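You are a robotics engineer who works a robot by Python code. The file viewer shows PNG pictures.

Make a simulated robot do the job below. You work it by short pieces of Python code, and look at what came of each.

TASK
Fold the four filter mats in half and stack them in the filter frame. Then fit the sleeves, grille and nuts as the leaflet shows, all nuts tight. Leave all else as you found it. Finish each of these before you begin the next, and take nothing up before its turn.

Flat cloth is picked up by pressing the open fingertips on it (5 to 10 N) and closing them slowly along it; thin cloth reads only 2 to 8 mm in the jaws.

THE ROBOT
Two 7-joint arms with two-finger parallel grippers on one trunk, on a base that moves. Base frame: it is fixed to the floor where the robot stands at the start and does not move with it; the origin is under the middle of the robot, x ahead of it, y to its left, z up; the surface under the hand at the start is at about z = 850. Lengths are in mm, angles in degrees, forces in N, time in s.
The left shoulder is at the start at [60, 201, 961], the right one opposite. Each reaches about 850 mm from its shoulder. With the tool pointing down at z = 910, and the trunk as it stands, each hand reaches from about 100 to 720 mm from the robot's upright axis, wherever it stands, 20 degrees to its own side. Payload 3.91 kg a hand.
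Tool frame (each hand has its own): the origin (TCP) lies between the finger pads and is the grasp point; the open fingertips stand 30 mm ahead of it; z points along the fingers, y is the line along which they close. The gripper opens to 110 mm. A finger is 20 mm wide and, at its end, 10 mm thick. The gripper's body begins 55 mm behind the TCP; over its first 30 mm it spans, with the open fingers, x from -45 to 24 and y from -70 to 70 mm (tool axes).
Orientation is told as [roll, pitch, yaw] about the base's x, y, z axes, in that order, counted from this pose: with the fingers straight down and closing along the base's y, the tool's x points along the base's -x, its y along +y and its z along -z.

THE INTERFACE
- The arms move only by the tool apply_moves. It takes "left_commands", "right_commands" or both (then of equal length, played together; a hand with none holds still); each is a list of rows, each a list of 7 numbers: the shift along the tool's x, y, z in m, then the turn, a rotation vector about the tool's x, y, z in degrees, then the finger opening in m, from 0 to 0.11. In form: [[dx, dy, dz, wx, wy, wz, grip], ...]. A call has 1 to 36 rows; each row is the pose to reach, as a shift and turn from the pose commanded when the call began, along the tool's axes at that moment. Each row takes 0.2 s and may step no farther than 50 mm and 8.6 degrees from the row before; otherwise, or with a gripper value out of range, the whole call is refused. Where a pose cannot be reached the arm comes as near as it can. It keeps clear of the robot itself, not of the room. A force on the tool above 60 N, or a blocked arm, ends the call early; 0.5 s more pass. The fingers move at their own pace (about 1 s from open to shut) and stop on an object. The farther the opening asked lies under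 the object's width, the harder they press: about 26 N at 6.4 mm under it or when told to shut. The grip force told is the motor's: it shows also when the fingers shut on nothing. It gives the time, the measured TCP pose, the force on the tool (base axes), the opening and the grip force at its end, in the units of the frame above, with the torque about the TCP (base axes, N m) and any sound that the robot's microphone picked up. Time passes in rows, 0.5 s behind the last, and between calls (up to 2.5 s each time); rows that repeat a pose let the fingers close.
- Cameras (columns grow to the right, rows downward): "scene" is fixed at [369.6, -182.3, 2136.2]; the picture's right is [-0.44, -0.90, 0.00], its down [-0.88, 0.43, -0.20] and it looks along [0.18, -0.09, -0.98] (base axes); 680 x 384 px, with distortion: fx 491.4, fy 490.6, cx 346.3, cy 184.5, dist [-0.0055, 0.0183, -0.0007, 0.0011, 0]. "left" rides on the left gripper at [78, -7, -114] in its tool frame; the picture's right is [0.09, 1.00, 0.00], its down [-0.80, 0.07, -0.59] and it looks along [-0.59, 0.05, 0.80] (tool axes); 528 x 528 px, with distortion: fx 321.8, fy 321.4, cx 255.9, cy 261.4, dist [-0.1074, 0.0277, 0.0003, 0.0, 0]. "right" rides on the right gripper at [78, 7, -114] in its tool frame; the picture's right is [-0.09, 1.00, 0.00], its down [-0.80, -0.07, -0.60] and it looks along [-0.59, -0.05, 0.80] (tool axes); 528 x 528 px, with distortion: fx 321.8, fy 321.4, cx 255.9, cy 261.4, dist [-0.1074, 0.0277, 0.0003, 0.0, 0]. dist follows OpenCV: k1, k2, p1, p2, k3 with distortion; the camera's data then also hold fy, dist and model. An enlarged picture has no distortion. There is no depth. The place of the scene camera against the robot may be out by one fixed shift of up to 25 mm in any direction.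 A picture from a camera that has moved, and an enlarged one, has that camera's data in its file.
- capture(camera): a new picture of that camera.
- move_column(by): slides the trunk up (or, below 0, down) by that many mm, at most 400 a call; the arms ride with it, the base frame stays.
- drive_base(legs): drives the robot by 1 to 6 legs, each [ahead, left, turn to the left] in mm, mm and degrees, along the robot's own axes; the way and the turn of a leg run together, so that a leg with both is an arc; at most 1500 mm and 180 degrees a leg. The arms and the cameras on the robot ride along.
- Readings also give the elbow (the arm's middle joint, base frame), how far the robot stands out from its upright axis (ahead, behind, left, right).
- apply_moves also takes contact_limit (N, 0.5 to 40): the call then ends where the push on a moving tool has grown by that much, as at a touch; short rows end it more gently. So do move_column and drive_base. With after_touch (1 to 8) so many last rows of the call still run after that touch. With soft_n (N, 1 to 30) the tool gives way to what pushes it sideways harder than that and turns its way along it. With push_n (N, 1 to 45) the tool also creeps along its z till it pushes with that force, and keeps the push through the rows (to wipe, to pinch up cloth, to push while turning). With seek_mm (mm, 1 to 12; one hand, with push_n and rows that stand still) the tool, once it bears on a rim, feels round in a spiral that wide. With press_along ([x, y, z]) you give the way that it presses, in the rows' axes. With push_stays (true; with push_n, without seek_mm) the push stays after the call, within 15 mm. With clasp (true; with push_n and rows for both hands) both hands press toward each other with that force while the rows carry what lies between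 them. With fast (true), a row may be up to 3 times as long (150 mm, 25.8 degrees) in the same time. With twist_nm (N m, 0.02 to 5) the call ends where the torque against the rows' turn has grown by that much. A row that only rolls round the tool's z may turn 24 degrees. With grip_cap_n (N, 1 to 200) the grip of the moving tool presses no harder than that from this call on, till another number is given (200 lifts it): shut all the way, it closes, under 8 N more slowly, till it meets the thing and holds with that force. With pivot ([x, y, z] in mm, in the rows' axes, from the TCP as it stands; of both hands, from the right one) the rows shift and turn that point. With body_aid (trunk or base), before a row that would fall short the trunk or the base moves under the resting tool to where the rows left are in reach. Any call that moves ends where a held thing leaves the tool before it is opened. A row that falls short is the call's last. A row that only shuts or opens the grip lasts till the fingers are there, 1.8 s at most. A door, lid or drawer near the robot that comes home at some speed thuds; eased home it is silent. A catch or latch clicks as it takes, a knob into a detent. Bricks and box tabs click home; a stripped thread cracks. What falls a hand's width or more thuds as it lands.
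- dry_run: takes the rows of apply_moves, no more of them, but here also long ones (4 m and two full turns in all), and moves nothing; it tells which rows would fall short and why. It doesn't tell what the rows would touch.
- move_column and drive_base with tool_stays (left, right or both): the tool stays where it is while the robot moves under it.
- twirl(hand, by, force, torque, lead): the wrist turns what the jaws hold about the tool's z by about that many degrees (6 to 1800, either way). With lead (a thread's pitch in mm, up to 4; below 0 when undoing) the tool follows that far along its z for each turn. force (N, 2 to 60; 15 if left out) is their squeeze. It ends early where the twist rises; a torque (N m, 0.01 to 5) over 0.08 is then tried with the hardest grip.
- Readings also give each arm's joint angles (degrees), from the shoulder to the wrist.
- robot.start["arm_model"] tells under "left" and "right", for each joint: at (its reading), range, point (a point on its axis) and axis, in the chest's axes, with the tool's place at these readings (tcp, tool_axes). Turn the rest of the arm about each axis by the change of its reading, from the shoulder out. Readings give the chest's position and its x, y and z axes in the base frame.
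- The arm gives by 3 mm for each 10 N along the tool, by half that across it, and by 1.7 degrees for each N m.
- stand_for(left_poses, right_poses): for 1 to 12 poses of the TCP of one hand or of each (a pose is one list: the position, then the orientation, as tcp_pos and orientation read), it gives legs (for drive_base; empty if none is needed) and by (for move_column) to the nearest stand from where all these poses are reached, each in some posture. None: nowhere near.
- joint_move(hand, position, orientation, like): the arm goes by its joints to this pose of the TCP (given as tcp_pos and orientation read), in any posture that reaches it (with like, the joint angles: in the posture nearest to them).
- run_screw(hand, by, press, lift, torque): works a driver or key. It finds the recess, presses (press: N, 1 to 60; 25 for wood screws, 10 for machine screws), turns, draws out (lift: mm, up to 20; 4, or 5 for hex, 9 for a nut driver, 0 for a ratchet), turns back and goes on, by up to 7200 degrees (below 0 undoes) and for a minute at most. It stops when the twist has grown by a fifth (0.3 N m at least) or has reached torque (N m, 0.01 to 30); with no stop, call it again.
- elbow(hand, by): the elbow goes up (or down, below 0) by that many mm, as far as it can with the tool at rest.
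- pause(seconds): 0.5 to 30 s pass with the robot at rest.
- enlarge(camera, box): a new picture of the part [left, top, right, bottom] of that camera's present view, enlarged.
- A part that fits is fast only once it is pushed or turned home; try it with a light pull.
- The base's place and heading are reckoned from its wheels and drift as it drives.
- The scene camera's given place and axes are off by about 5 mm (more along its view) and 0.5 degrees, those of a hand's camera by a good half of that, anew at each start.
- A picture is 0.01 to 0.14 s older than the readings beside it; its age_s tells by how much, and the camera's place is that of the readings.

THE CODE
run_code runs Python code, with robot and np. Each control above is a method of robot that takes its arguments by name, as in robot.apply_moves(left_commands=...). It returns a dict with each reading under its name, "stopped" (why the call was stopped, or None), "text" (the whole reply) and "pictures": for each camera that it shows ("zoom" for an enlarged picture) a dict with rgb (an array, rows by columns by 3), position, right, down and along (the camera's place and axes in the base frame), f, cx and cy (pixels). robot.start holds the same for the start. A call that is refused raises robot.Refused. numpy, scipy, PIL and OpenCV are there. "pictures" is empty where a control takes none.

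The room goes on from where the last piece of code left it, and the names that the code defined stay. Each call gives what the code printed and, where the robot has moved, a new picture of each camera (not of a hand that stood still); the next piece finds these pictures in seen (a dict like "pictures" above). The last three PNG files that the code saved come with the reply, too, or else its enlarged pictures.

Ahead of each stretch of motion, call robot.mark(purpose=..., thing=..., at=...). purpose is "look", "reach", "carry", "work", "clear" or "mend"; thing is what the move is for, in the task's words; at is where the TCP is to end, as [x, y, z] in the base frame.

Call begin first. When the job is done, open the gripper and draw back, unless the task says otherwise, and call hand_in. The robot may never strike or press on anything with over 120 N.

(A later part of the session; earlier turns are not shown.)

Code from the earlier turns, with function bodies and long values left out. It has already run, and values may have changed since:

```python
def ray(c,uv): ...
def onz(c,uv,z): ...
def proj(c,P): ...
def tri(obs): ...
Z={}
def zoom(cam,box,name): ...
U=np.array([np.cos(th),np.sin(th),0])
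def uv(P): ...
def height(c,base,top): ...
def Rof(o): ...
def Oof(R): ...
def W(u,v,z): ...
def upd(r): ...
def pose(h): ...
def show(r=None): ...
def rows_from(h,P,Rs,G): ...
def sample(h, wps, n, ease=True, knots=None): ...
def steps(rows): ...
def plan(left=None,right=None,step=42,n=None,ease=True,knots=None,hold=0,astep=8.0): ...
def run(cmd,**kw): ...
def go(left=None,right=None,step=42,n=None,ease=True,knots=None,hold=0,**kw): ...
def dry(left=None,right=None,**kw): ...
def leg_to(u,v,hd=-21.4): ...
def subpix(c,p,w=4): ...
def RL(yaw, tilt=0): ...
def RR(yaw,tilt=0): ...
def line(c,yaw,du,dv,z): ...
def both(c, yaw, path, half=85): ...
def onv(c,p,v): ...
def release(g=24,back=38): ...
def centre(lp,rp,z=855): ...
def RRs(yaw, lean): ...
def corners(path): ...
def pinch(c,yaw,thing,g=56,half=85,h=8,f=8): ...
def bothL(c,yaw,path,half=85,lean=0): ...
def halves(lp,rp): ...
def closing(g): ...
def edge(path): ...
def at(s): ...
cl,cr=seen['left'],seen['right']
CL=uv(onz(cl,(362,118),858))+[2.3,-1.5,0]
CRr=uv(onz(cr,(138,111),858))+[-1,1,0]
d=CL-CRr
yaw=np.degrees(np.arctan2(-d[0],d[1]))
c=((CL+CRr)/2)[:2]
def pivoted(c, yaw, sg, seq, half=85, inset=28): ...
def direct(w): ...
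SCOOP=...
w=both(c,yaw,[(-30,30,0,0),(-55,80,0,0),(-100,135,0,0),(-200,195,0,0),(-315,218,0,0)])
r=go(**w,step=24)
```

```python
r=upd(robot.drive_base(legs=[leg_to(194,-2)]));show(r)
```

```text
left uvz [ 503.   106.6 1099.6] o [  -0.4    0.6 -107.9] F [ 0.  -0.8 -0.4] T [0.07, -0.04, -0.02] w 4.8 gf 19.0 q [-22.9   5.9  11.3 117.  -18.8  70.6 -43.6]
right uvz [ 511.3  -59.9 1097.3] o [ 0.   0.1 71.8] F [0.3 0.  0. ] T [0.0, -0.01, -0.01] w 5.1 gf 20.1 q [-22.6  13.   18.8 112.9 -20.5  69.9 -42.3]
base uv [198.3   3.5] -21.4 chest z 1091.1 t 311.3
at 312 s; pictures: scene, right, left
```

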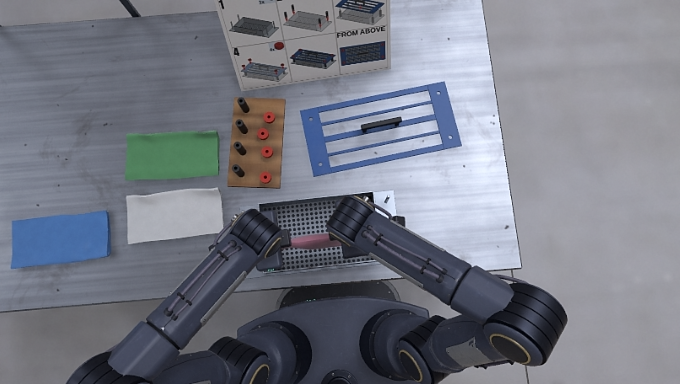

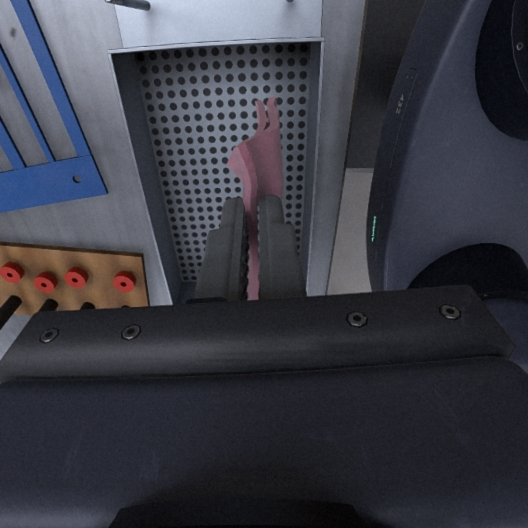

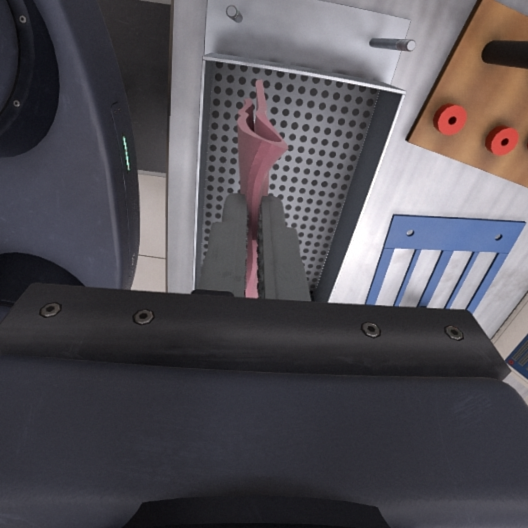

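```python
F1=dict(seen);cl,cr=seen['left'],seen['right']
def frame_fix(lp,rp,z=910):
    a=uv(onz(seen['left'],lp,z))+[2.8,-1.5,0];b=uv(onz(seen['right'],rp,z))+[-1.2,1,0]
    m,n=a.mean(0),b.mean(0);d=m-n;print(a.ravel(),np.linalg.norm(a[0]-a[1]).round(1),'|',b.ravel(),np.linalg.norm(b[0]-b[1]).round(1),'len',np.linalg.norm(d).round(1))
    y=np.degrees(np.arctan2(-d[0],d[1]));print('centre',(m+n)/2,'yaw',y);return ((m+n)/2)[:2],y
cf,yf=frame_fix([(202.5,55.5),(406.5,91)],[(324,38.5),(108.5,50.5)])
print('plate',uv(onz(cl,(411,20),854)),'stud bases',uv(onz(cl,[(239,18),(373,43)],854)).ravel(),'floor corner',uv(onz(cr,[(137,51),(309,42)],854)).ravel())
zoom('left',[190,0,430,130],'a');zoom('right',[95,0,335,130],'b')
```

```text
[451.5 166.9 910.  628.6 168.2 910. ] 177.0 | [ 453.6 -131.6  910.   628.6 -130.9  910. ] 175.0 len 298.8
centre [540.6  18.1 910. ] yaw 0.20101485125935878
plate [631.1 226.8 854. ] stud bases [472.  201.2 854.  601.7 201.7 854. ] floor corner [ 624.2 -129.   854.   458.8 -129.5  854. ]
at 312 s; pictures: a.png, b.png
```

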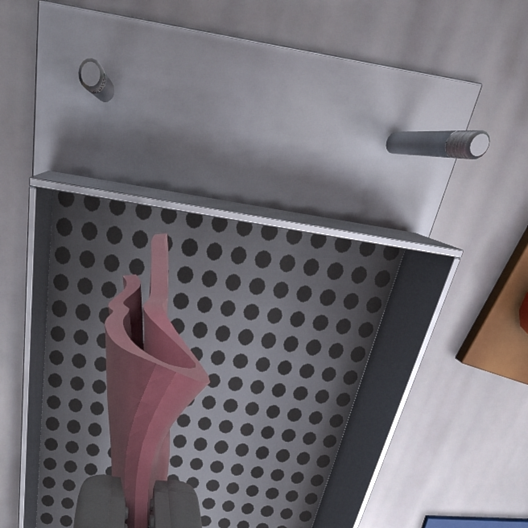

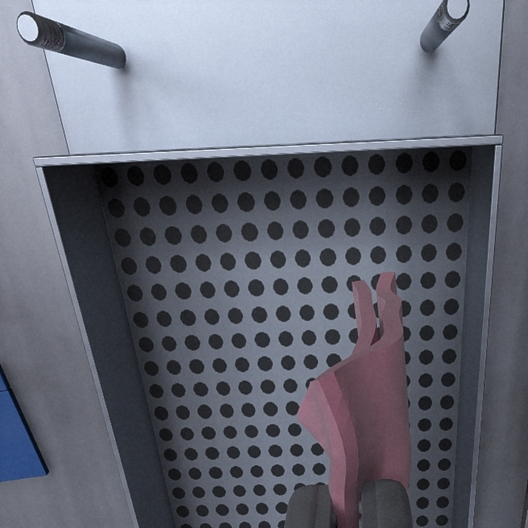

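```python
def layin(floor,L=97,end=29,tilt=18,sg=1):
    # floor: height of what the mat lands on, over the table
    t=floor+L
    p=[(-64,t+70,0),(-67,t+25,3),(-66,t+7,6),(-52,t-2,8),(-33,t-13,11),(-9,t-35,14),(end-14,floor+34,tilt-1),(end,floor+15,tilt)]
    return [(sg*a,h,-sg*tt,0) for a,h,tt in p]
w=both(cf,yf,layin(4));dry(**w,step=13)
robot.mark(purpose='carry',thing='pink filter mat',at=w['left'][-1][0].tolist())
r=go(**w,step=13);show(r)
zoom('right',[150,40,490,310],'a');zoom('left',[20,40,360,310],'b')
```

```text
every row is in reach
left uvz [578.2 105.4 898.8] o [ -17.7   -0.1 -111.2] F [-0.7 -1.8  1.9] T [0.11, -0.08, -0.04] w 4.8 gf 18.9 q [ -9.5  44.8   5.5 105.5 -21.9  54.7 -55.7]
right uvz [579.2 -64.8 898.4] o [17.6 -0.1 69. ] F [0.3 0.9 0.3] T [-0.02, -0.07, -0.02] w 5.1 gf 19.9 q [-10.1  48.1  11.  102.8 -24.6  56.5 -49.6]
base uv [195.1   3.3] -21.6 chest z 1091.1 t 318.2
at 318 s; pictures: scene, right, left, a.png, b.png
```

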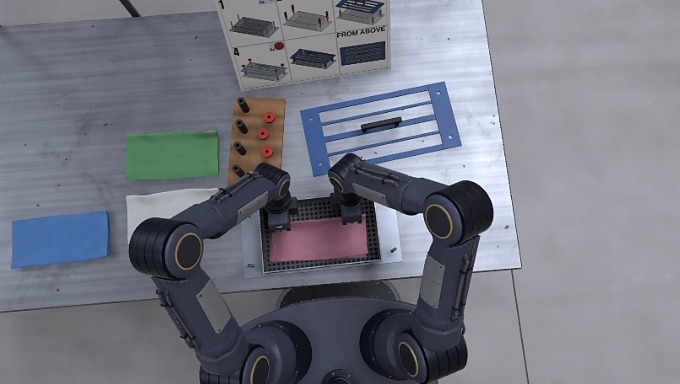

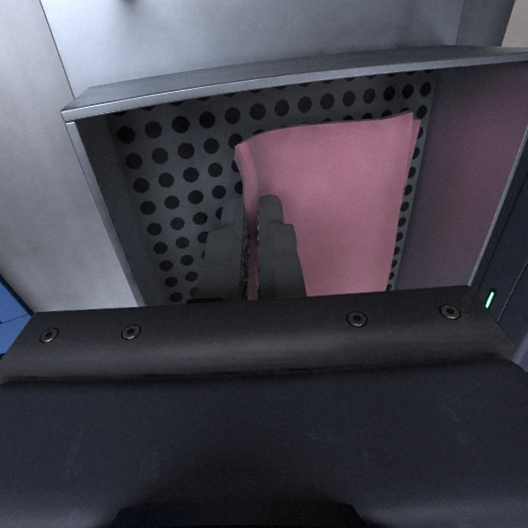

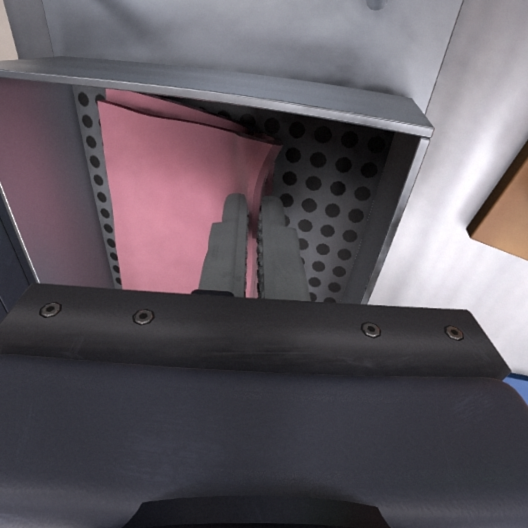

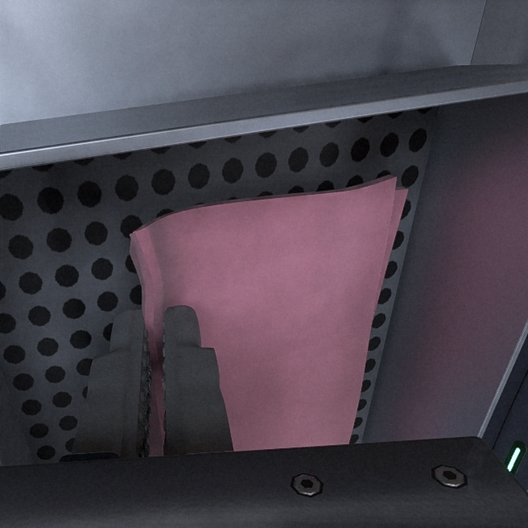

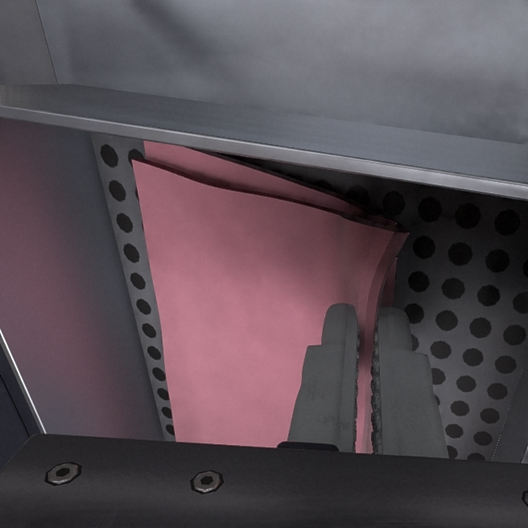

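```python
cl,cr=seen['left'],seen['right']
fl,fr=uv(onz(cl,(434,130),910)),uv(onz(cr,(61,113),910));print('far rim corners',fl,fr)
def letgo(cf,yf,floor,end=29,tilt=18,far=52,sg=1,g=26):
    p=[(end,floor+15,tilt,14),(end+2,floor+15,tilt-4,g),((end+far)/2,floor+14,5,g),(far,floor+14,-6,g),(far,floor+26,-5,g),(far-6,floor+62,0,g+4),(10,floor+112,0,38)]
    w=both(cf,yf,[(sg*a,h,-sg*t,gg) for a,h,t,gg in p]);kn=np.array([1,3,5.5,8,9.5,12,15])/15
    return w,kn
far=min(52,(fl[0]+2+fr[0]-1)/2-3-cf[0]-33);print(far)
w,kn=letgo(cf,yf,4,far=far)
robot.mark(purpose='clear',thing='pink filter mat',at=w['left'][-1][0].tolist())
r=go(**w,n=15,ease=False,knots=kn);show(r)
zoom('right',[100,20,440,310],'a');zoom('left',[100,20,440,310],'b');zoom('scene',[232,183,412,285],'c')
```

```text
far rim corners [627.2 168.  910. ] [ 631.1 -130.5  910. ]
52
left uvz [551.2 102.2 997.1] o [  -0.2    0.  -111.1] F [ 0.1 -0.7 -0.2] T [0.1, 0.04, -0.02] w 37.6 gf 0.1 q [-20.6  22.2   4.6 119.1 -26.   50.7 -45.8]
right uvz [551.4 -65.8 997.1] o [ 0.3  0.2 68.6] F [0.4 0.2 0.2] T [-0.01, 0.05, -0.01] w 38.1 gf 0.0 q [-20.5  25.9  10.4 116.5 -28.   52.4 -39.6]
base uv [195.2   3.4] -21.6 chest z 1091.1 t 322.3
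at 322 s; pictures: scene, right, left, a.png, b.png, c.png
```

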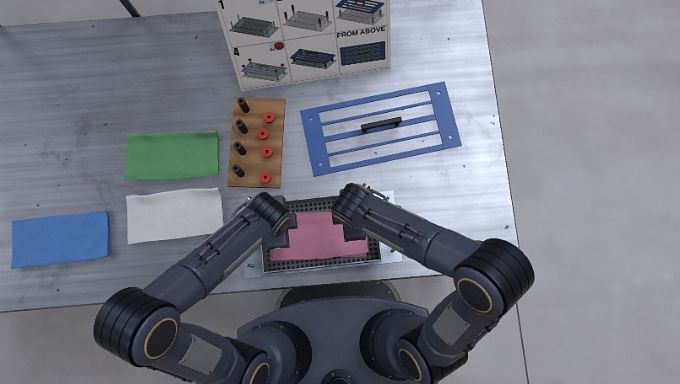

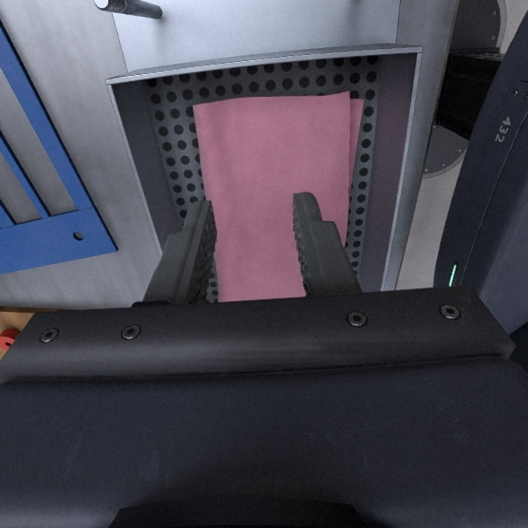

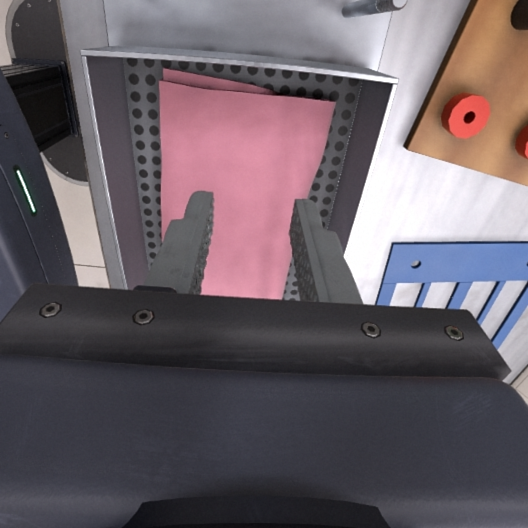

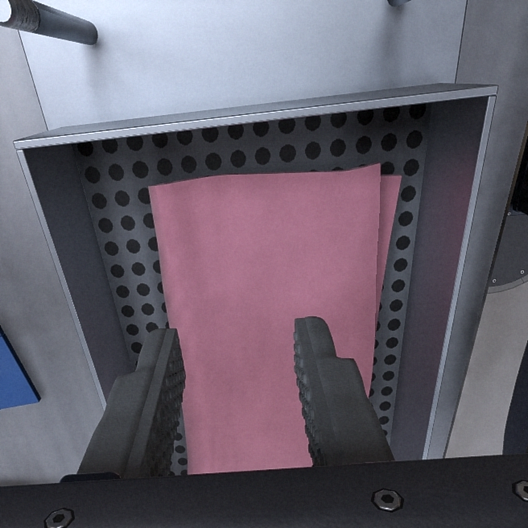

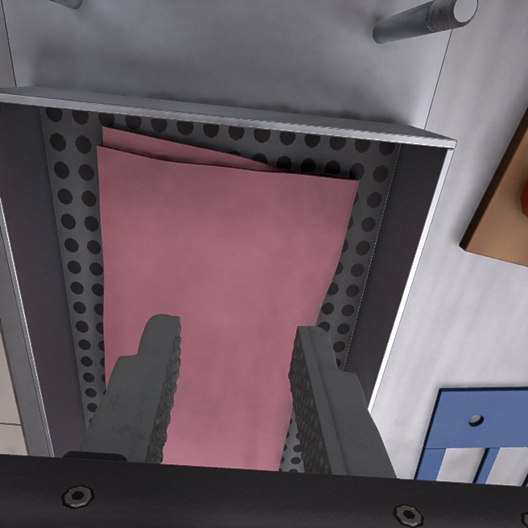

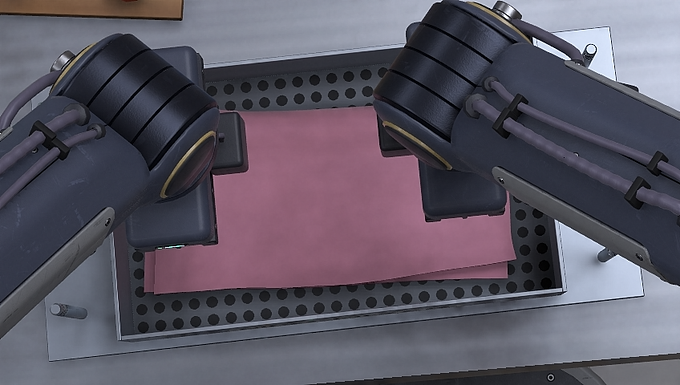

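```python
cl,cr=seen['left'],seen['right']
print('pink',uv(onz(cl,[(159,82),(163,69),(335,101)],860)).ravel(),uv(onz(cr,[(350,91),(364,99),(193,105)],860)).ravel())
frame_fix([(81,50.5),(399,79)],[(421,50),(106,81)])
F2=dict(seen)
robot.mark(purpose='reach',thing='white filter mat',at=W(665,478,889).tolist())
r=upd(robot.drive_base(legs=[leg_to(194,378)]))
c=(683,391);yaw=1
r=go(**both(c,yaw,[(-14,70,-4,38)]),step=28);show(r)
```

```text
pink [478.  147.3 860.  481.3 155.9 860.  604.7 146.  860. ] [ 479.7 -104.1  860.   469.1  -98.   860.   593.3 -104.3  860. ]
[451.3 166.2 910.  629.5 167.7 910. ] 178.2 | [ 453.1 -129.8  910.   629.6 -129.8  910. ] 176.5 len 296.8
centre [540.9  18.6 910. ] yaw 0.18245847823872766
left uvz [669.8 477.  950.6] o [  -4.     0.1 -110.5] F [-0.1 -0.7  0.2] T [0.1, 0.0, -0.02] w 37.6 gf 0.1 q [-13.   41.9   3.4  94.3 -24.9  56.  -56.1]
right uvz [672.2 306.4 950.5] o [ 4.  -0.1 69.6] F [0.3 0.2 0. ] T [-0.02, 0.04, 0.0] w 38.1 gf 0.0 q [-12.7  44.9   8.8  91.6 -28.1  58.3 -53. ]
base uv [195.6 378.7] -21.8 chest z 1091.1 t 326.5
at 326 s; pictures: scene, right, left
```

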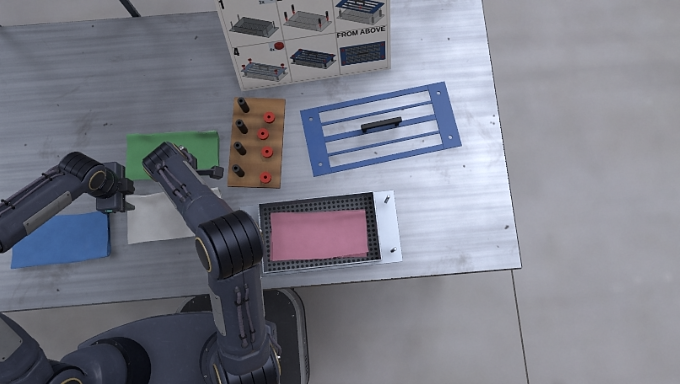

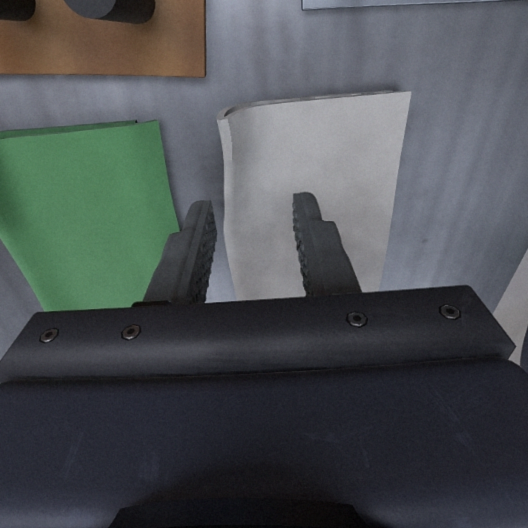

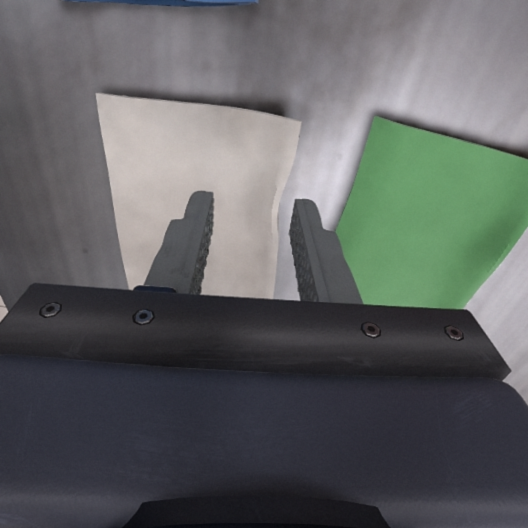

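```python
cl,cr=seen['left'],seen['right']
FL=uv(onz(cl,(96,93),860))+[2.3,-1.5,0];FR=uv(onz(cr,(411,92),860))+[-1,1,0]
CL=uv(onz(cl,[(302,122),(279,200)],868))+[2.3,-1.5,0];CRr=uv(onz(cr,[(218,120),(224,200)],870))+[-1,1,0]
print(FL,FR,CL,CRr)
d=FL-FR;yaw=np.degrees(np.arctan2(-d[0],d[1]));m=(FL+FR)/2;c=uv(line(m,yaw,127,0,0))[:2];c[1]=(c[1]+(CL[0,1]+CRr[0,1])/2)/2;print(c,yaw)
def scoop(c,yaw,sg,thing):
    w=pivoted(c,yaw,sg,[(38,-7,888,38),(38,-7,863,38)])
    robot.mark(purpose='reach',thing=thing,at=pivoted(c,yaw,sg,SCOOP)['left'][-1][0].tolist())
    r=go(**w,step=20)
    if r['stopped']: show(r);return r
    r=run(direct(pivoted(c,yaw,sg,SCOOP)));show(r);return r
r=scoop(c,yaw,1,'white filter mat')
zoom('right',[170,70,490,310],'a');zoom('left',[20,70,340,310],'b')
```

```text
[563.1 516.6 860. ] [567.1 264.2 860. ] [[689.8 513.9 868. ]
 [683.6 462.8 868. ]] [[685.  270.3 870. ]
 [687.8 320.6 870. ]]
[692.1 392.2] 0.896913671371281
left uvz [665.1 476.7 887.8] o [   0.2   -0.4 -110.3] F [ 1.  -0.6  2.6] T [0.09, 0.03, 0.01] w 4.6 gf 17.4 q [-13.3  47.1  -0.2  99.9 -29.6  41.3 -51.6]
right uvz [667.6 307.5 887.6] o [-0.1 -0.2 69.5] F [ 0.8 -0.2  1.9] T [0.02, 0.01, -0.02] w 4.8 gf 16.0 q [-13.6  49.9   4.5  97.1 -33.5  44.1 -47.9]
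base uv [195.6 378.7] -21.8 chest z 1091.1 t 330.9
at 331 s; pictures: scene, right, left, a.png, b.png
```

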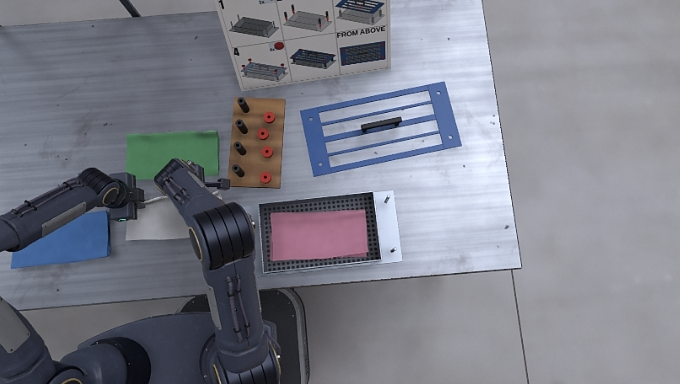

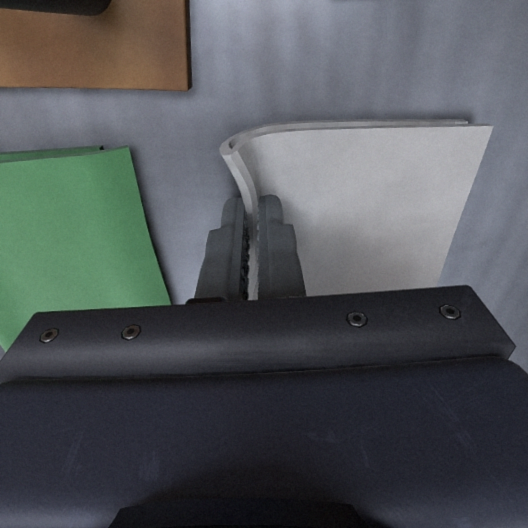

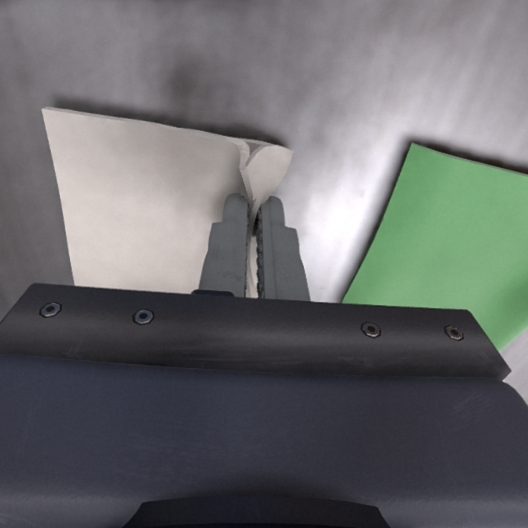

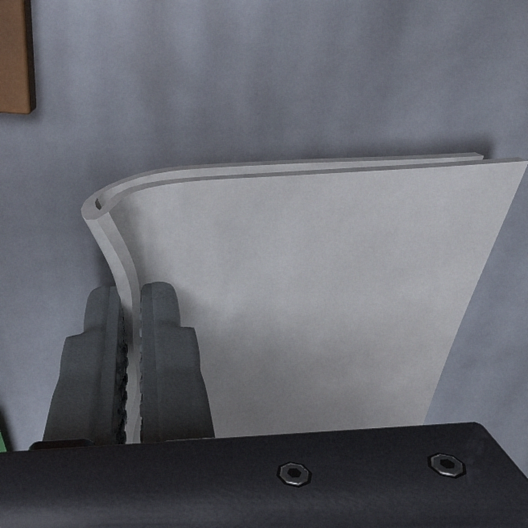

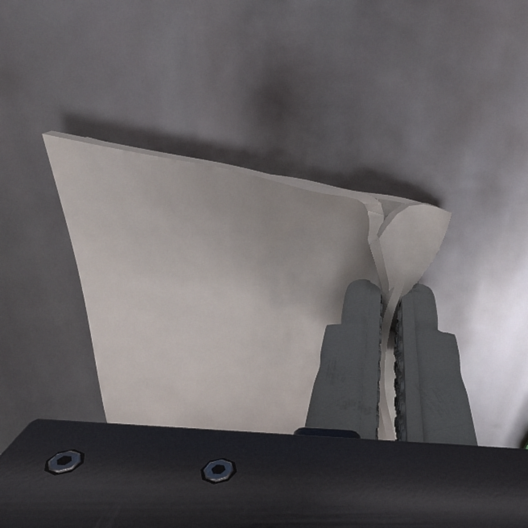

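```python
w=both(c,yaw,[(-30,30,0,0),(-55,80,0,0),(-95,135,0,0),(-150,195,0,0),(-190,218,0,0)])
robot.mark(purpose='carry',thing='white filter mat',at=W(575,105,905).tolist())
r=go(**w,step=24);show(r)
zoom('left',[190,60,330,200],'a');zoom('right',[190,60,330,200],'b');zoom('scene',[100,205,240,295],'c')
```

```text
left uvz [ 501.7  474.  1099.3] o [  -0.3    0.1 -110.7] F [ 0.4 -0.8 -0.4] T [0.08, 0.03, 0.0] w 4.6 gf 17.3 q [-25.5   6.8  10.2 116.6 -18.4  70.1 -44.8]
right uvz [ 503.5  304.9 1098.1] o [-0.1  0.3 69.5] F [ 0.5  0.3 -0.1] T [-0.02, 0.02, -0.02] w 4.6 gf 15.8 q [-24.2  10.3  15.6 114.8 -19.6  69.8 -42.1]
base uv [195.6 378.7] -21.8 chest z 1091.1 t 334.5
at 336 s; pictures: scene, right, left, a.png, b.png, c.png
```

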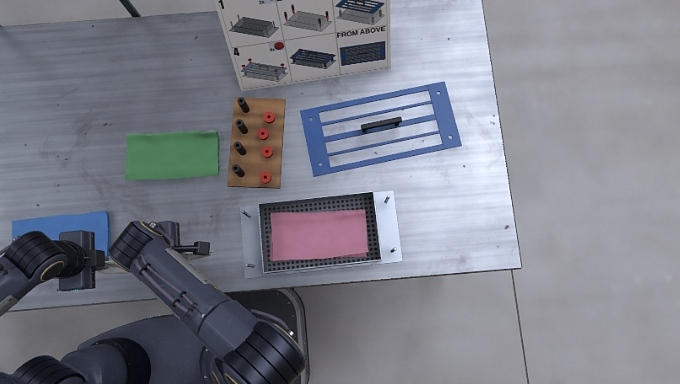

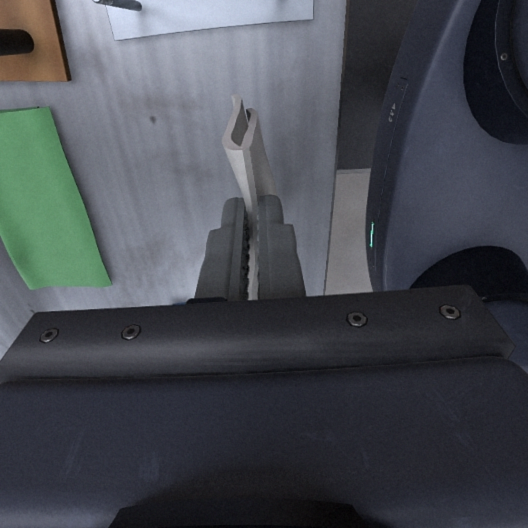

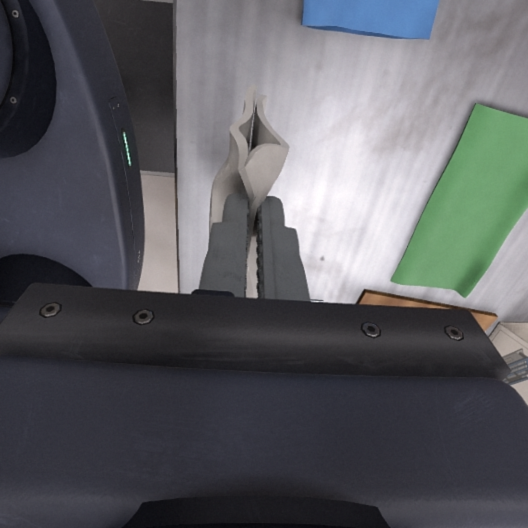

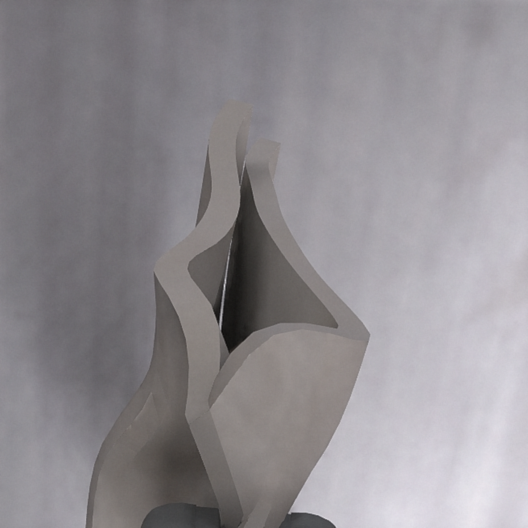

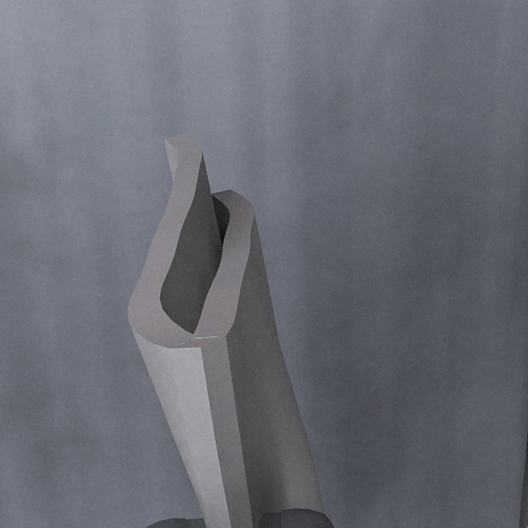

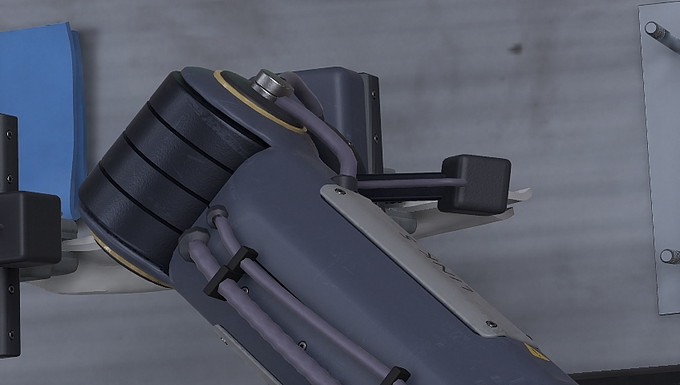

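```python
r=upd(robot.drive_base(legs=[leg_to(194,8)]));show(r)
```

```text
left uvz [ 497.7  108.6 1098.6] o [  -0.3    0.1 -110.7] F [ 0.4 -0.5 -0.3] T [0.04, 0.02, 0.02] w 4.6 gf 17.7 q [-25.4   6.8  10.2 116.7 -18.5  70.  -44.9]
right uvz [ 499.3  -60.8 1098.2] o [-0.1  0.4 69.5] F [0.4 0.1 0.1] T [0.02, 0.01, -0.02] w 4.6 gf 15.5 q [-24.2  10.3  15.6 114.8 -19.6  69.8 -42.1]
base uv [191.1  13.3] -21.7 chest z 1091.1 t 338.6
at 339 s; pictures: scene, right, left
```

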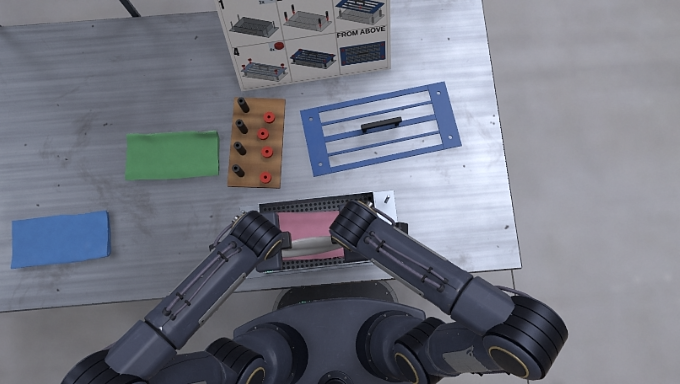

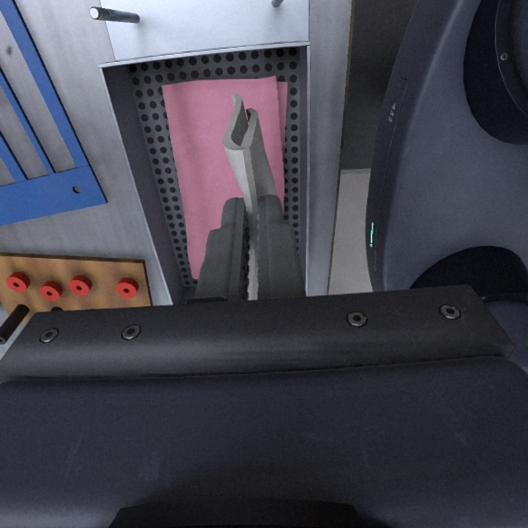

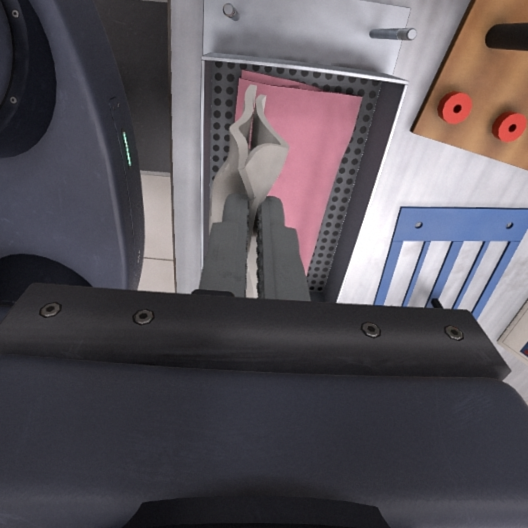

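```python
cf,yf=frame_fix([(202,56),(410,81.5)],[(311,41),(99,63)])
w=both(cf+[0,1],yf,layin(12,L=95,end=31,tilt=20));dry(**w,step=13)
robot.mark(purpose='carry',thing='white filter mat',at=w['left'][-1][0].tolist())
r=go(**w,step=13);show(r)
zoom('right',[150,40,490,310],'a');zoom('left',[20,40,360,310],'b');zoom('scene',[232,183,412,285],'c')
```

```text
[449.7 166.6 910.  627.1 167.4 910. ] 177.4 | [ 449.2 -133.   910.   625.  -132.9  910. ] 175.9 len 299.9
centre [537.7  17.  910. ] yaw -0.24910453518522852
every row is in reach
left uvz [579.4 102.  905.9] o [ -20.     0.3 -111.6] F [-0.7 -1.5  0.3] T [0.12, -0.08, -0.06] w 4.4 gf 17.5 q [-11.2  46.3   5.2 101.6 -19.4  59.2 -56.7]
right uvz [578.5 -67.8 906.2] o [19.8  0.  68.5] F [0.3 0.5 0. ] T [-0.01, -0.02, -0.01] w 4.2 gf 26.4 q [-10.2  47.4   8.9 100.9 -21.4  59.8 -53.6]
base uv [191.1  13. ] -21.7 chest z 1091.1 t 345.5
at 346 s; pictures: scene, right, left, a.png, b.png, c.png
```

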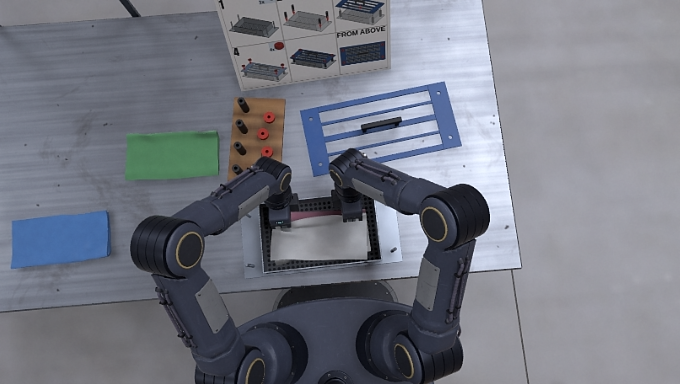

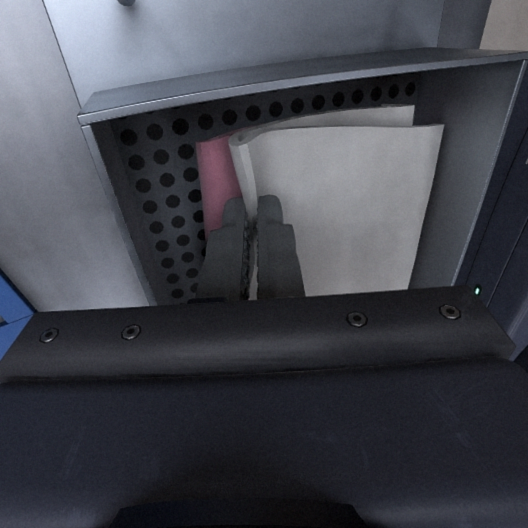

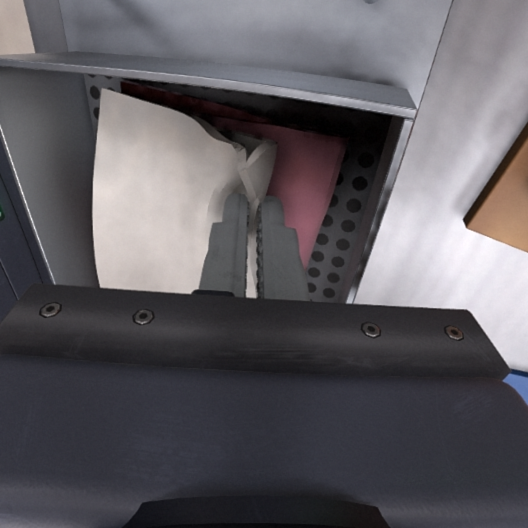

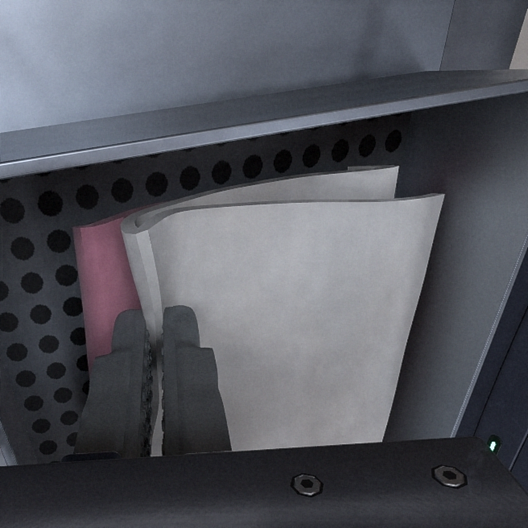

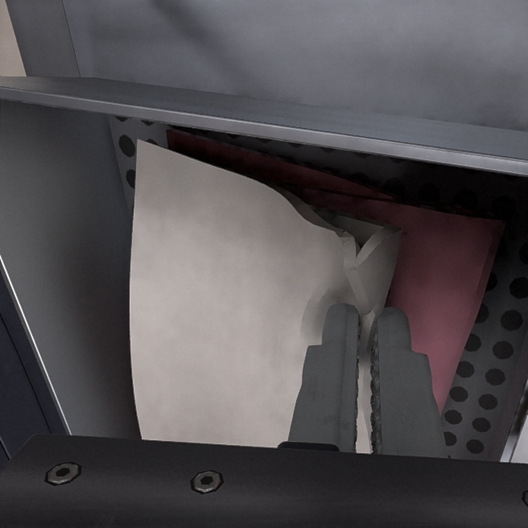

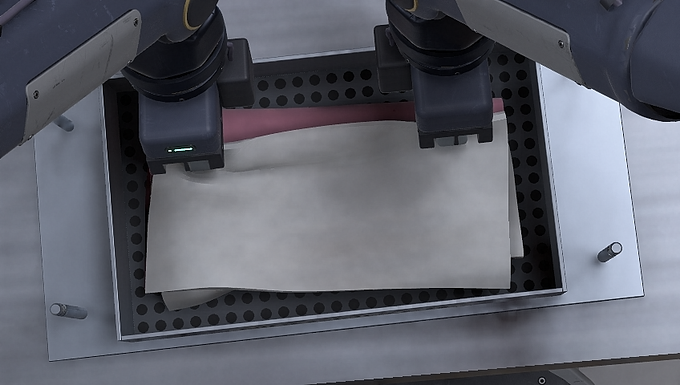

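```python
s=Z['c']
print('scene L top',uv(onz(s,(145,292),872)),'L bottom',uv(onz(s,(169,310),863)),'R top',uv(onz(s,(510,289),872)),'R bottom',uv(onz(s,(524,256),865)))
print('R cam top',uv(onz(Z['a'],(444,194),872)),'bottom',uv(onz(Z['a'],(398,166),865)))
zoom('right',[330,80,460,170],'a');zoom('scene',[262,235,322,275],'b');zoom('scene',[335,225,395,265],'c')
```

```text
scene L top [485.8 153.6 872. ] L bottom [472.9 139.3 863. ] R top [467.3 -92.6 872. ] R bottom [ 489.  -104.5  865. ]
R cam top [447.5 -94.  872. ] bottom [ 465.8 -105.5  865. ]
at 346 s; pictures: a.png, b.png, c.png
```

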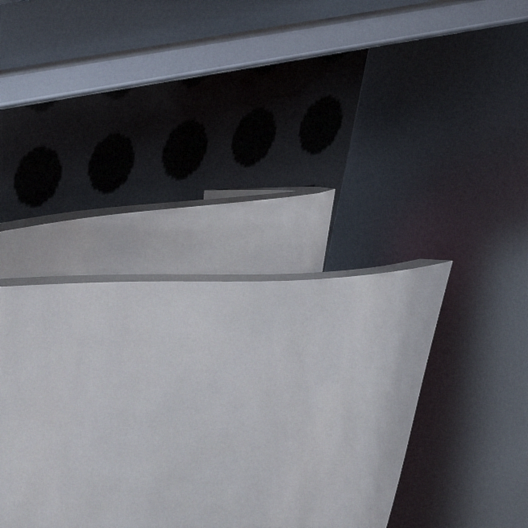

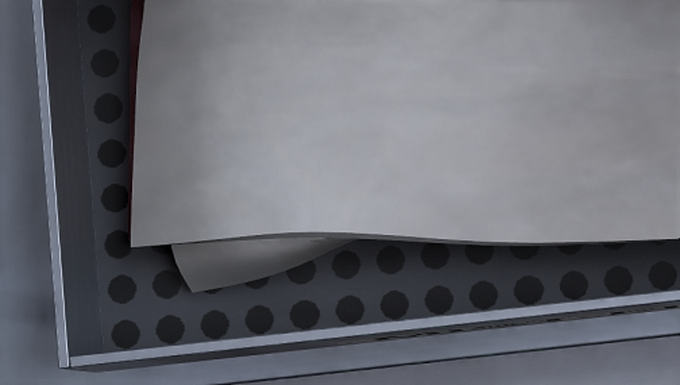

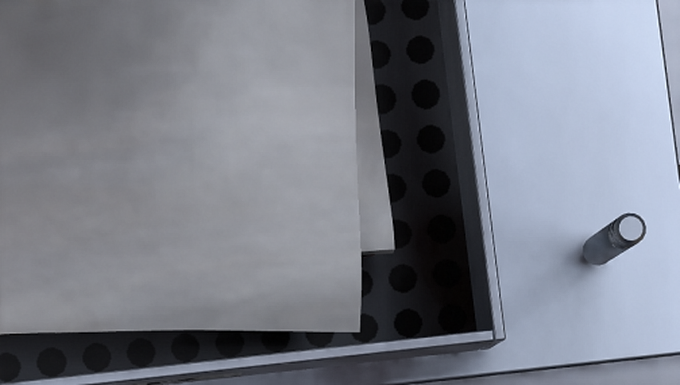

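```python
cw=cf+[0,1]
w=both(cw,yf,[(5,62,-14,0),(-35,112,-5,0),(-62,160,0,0),(-100,172,0,0),(-114,150,0,0),(-115,128,0,0)])
dry(**w,step=18)
robot.mark(purpose='mend',thing='white filter mat',at=w['left'][-1][0].tolist())
r=go(**w,step=18);show(r)
zoom('left',[190,60,330,200],'a');zoom('right',[190,60,330,200],'b');zoom('scene',[232,190,412,292],'c')
```

```text
every row is in reach
left uvz [ 422.4  104.8 1009. ] o [   0.1   -0.1 -111.6] F [ 0.2 -0.9 -0.2] T [0.09, 0.1, -0.01] w 4.4 gf 17.5 q [-27.9   7.7  12.9 137.7 -22.   50.2 -32.5]
right uvz [ 422.5  -66.4 1009.1] o [ 0.5  0.1 68. ] F [0.5 0.4 0.2] T [0.04, 0.1, -0.03] w 4.2 gf 25.4 q [-27.1  10.9  16.7 135.7 -22.3  50.8 -29. ]
base uv [191.1  13. ] -21.7 chest z 1091.1 t 350.2
at 352 s; pictures: scene, right, left, a.png, b.png, c.png
```

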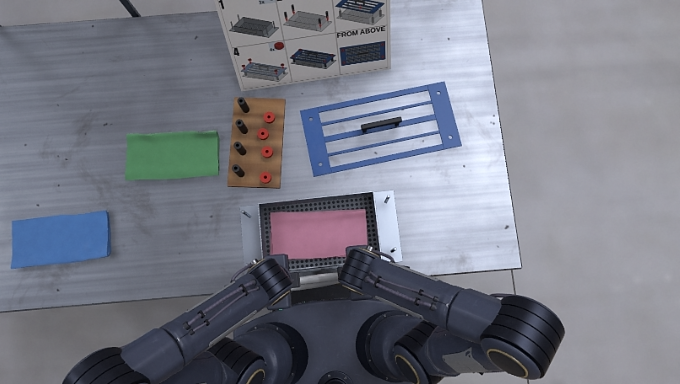

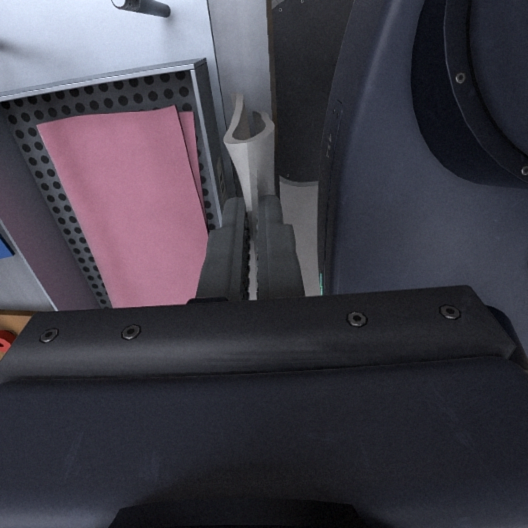

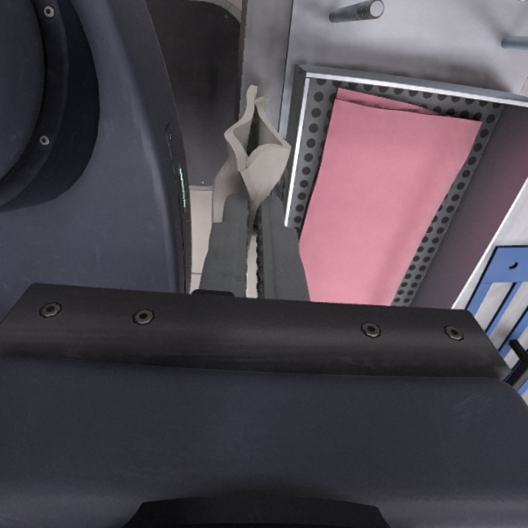

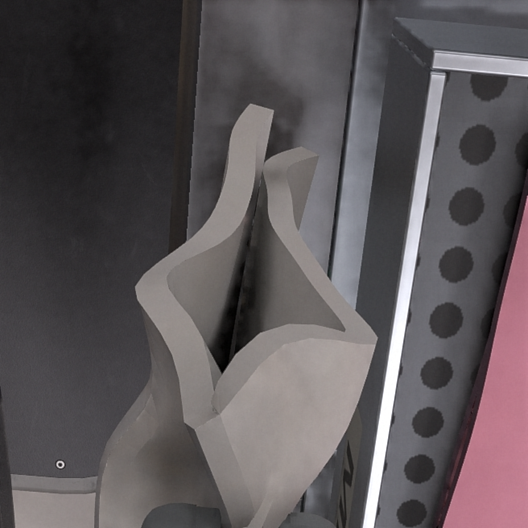

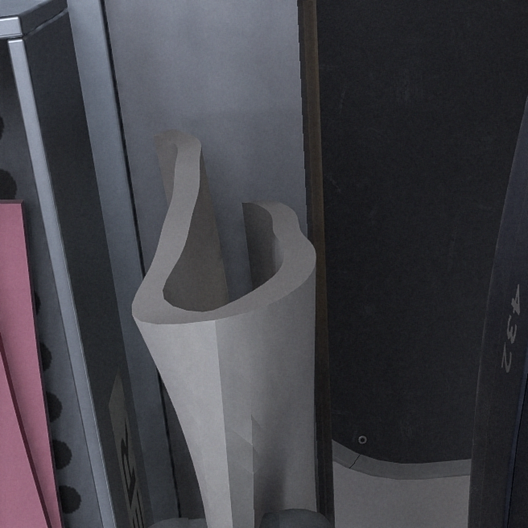

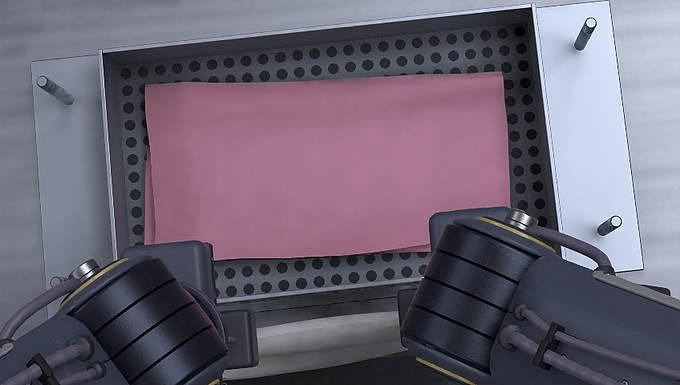

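```python
def wipein(floor,end=34,tilt=20,sg=1):
    p=[(-88,114,5),(-56,92,11),(-26,72,16),(0,max(54,floor+36),19),(21,floor+24,tilt),(end,floor+15,tilt)]
    return [(sg*a,h,-sg*tt,0) for a,h,tt in p]
w=both(cw,yf,wipein(12));dry(**w,step=12)
robot.mark(purpose='carry',thing='white filter mat',at=w['left'][-1][0].tolist())
r=go(**w,step=12);show(r)
zoom('right',[150,40,490,310],'a');zoom('left',[20,40,360,310],'b');zoom('scene',[250,195,395,277],'c')
```

```text
every row is in reach
left uvz [583.1 102.7 905.8] o [ -19.9   -0.1 -111.6] F [-0.3 -1.4  0.7] T [0.12, -0.06, -0.05] w 4.4 gf 17.3 q [-11.2  46.5   4.7 101.  -18.9  59.2 -57.6]
right uvz [582.6 -66.2 907.3] o [19.6  0.  68.4] F [0.3 0.3 0.1] T [0.0, -0.01, -0.02] w 4.2 gf 25.9 q [-10.1  47.7   9.2 100.  -21.6  60.2 -53.3]
base uv [191.1  13. ] -21.7 chest z 1091.4 t 357.1
at 357 s; pictures: scene, right, left, a.png, b.png, c.png
```

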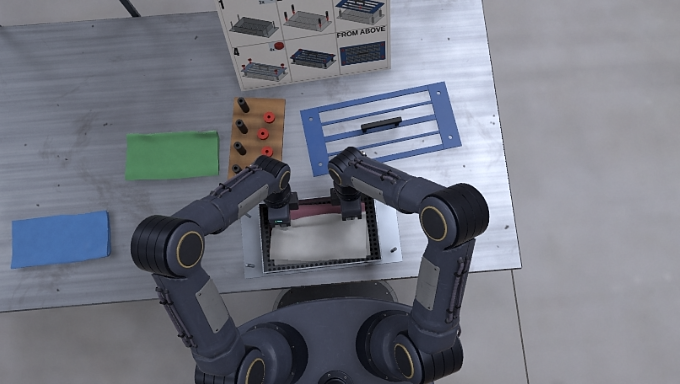

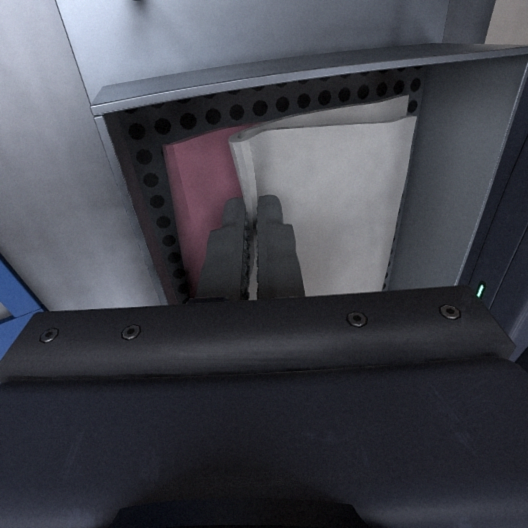

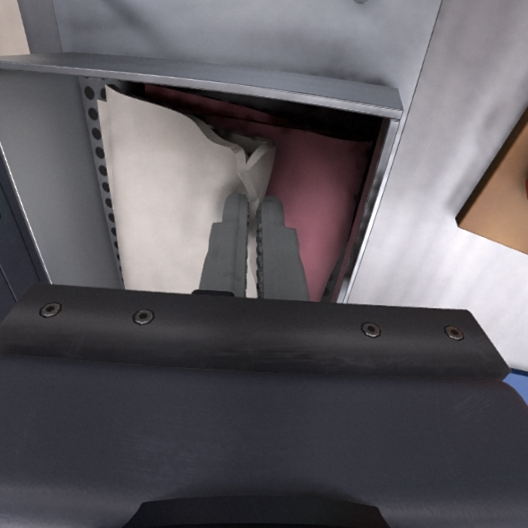

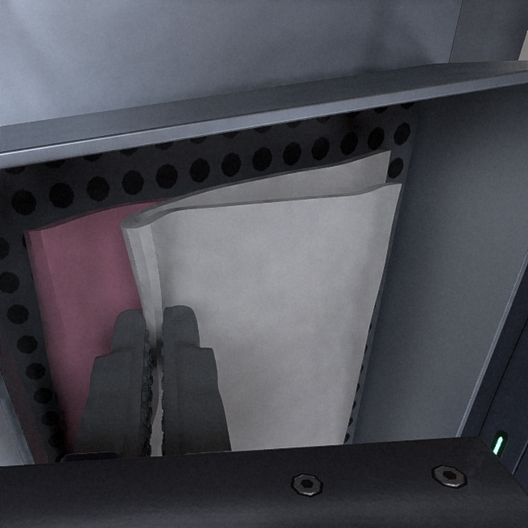

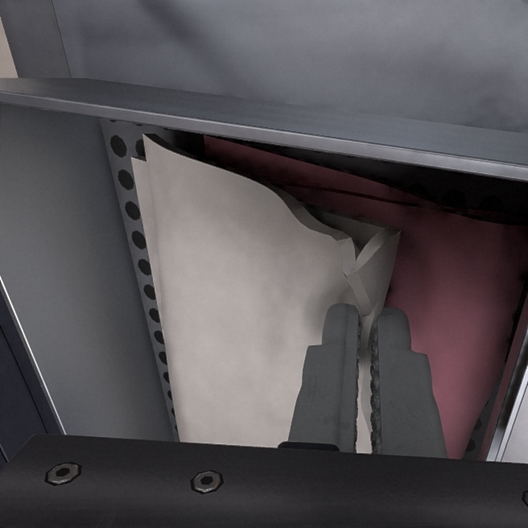

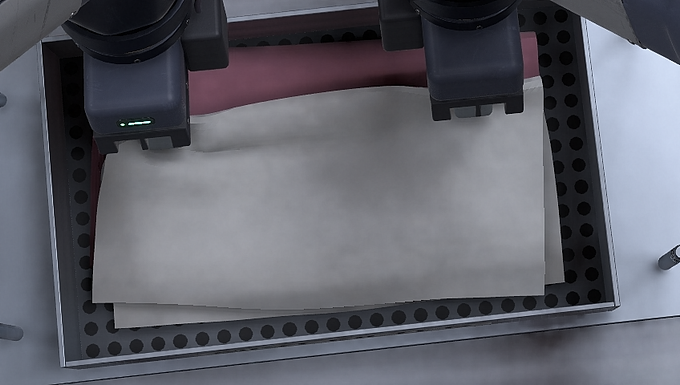

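```python
cl,cr=seen['left'],seen['right']
fl,fr=uv(onz(cl,(405,114),910)),uv(onz(cr,(91,106),910));print('far rim corners',fl,fr)
far=min(55,(fl[0]+2+fr[0]-1)/2-3-cw[0]-32);print(far)
w,kn=letgo(cw,yf,12,end=34,tilt=20,far=far)
w['left']=[(p+W(0,d,0),R,g) for (p,R,g),d in zip(w['left'],[0,2,12,20,20,12,0])]
robot.mark(purpose='clear',thing='white filter mat',at=w['left'][-1][0].tolist())
r=go(**w,n=15,ease=False,knots=kn);show(r)
zoom('right',[100,20,440,310],'a');zoom('left',[100,20,440,310],'b');zoom('scene',[250,195,395,277],'c')
```

```text
far rim corners [624.7 166.8 910. ] [ 627.4 -131.8  910. ]
53.79286631992932
left uvz [ 548.   102.2 1004.8] o [  -0.1    0.  -111.6] F [ 1.2 -0.7 -0.2] T [0.08, 0.15, -0.01] w 38.3 gf 0.0 q [-22.9  22.3   3.5 117.7 -24.6  52.  -46.3]
right uvz [ 547.5  -67.6 1005.4] o [ 0.1 -0.3 68.4] F [0.6 0.3 0. ] T [-0.01, 0.07, -0.01] w 37.8 gf 0.0 q [-20.7  23.8   8.5 116.6 -26.2  52.9 -42.9]
base uv [191.1  13. ] -21.7 chest z 1091.3 t 360.5
at 360 s; pictures: scene, right, left, a.png, b.png, c.png
```

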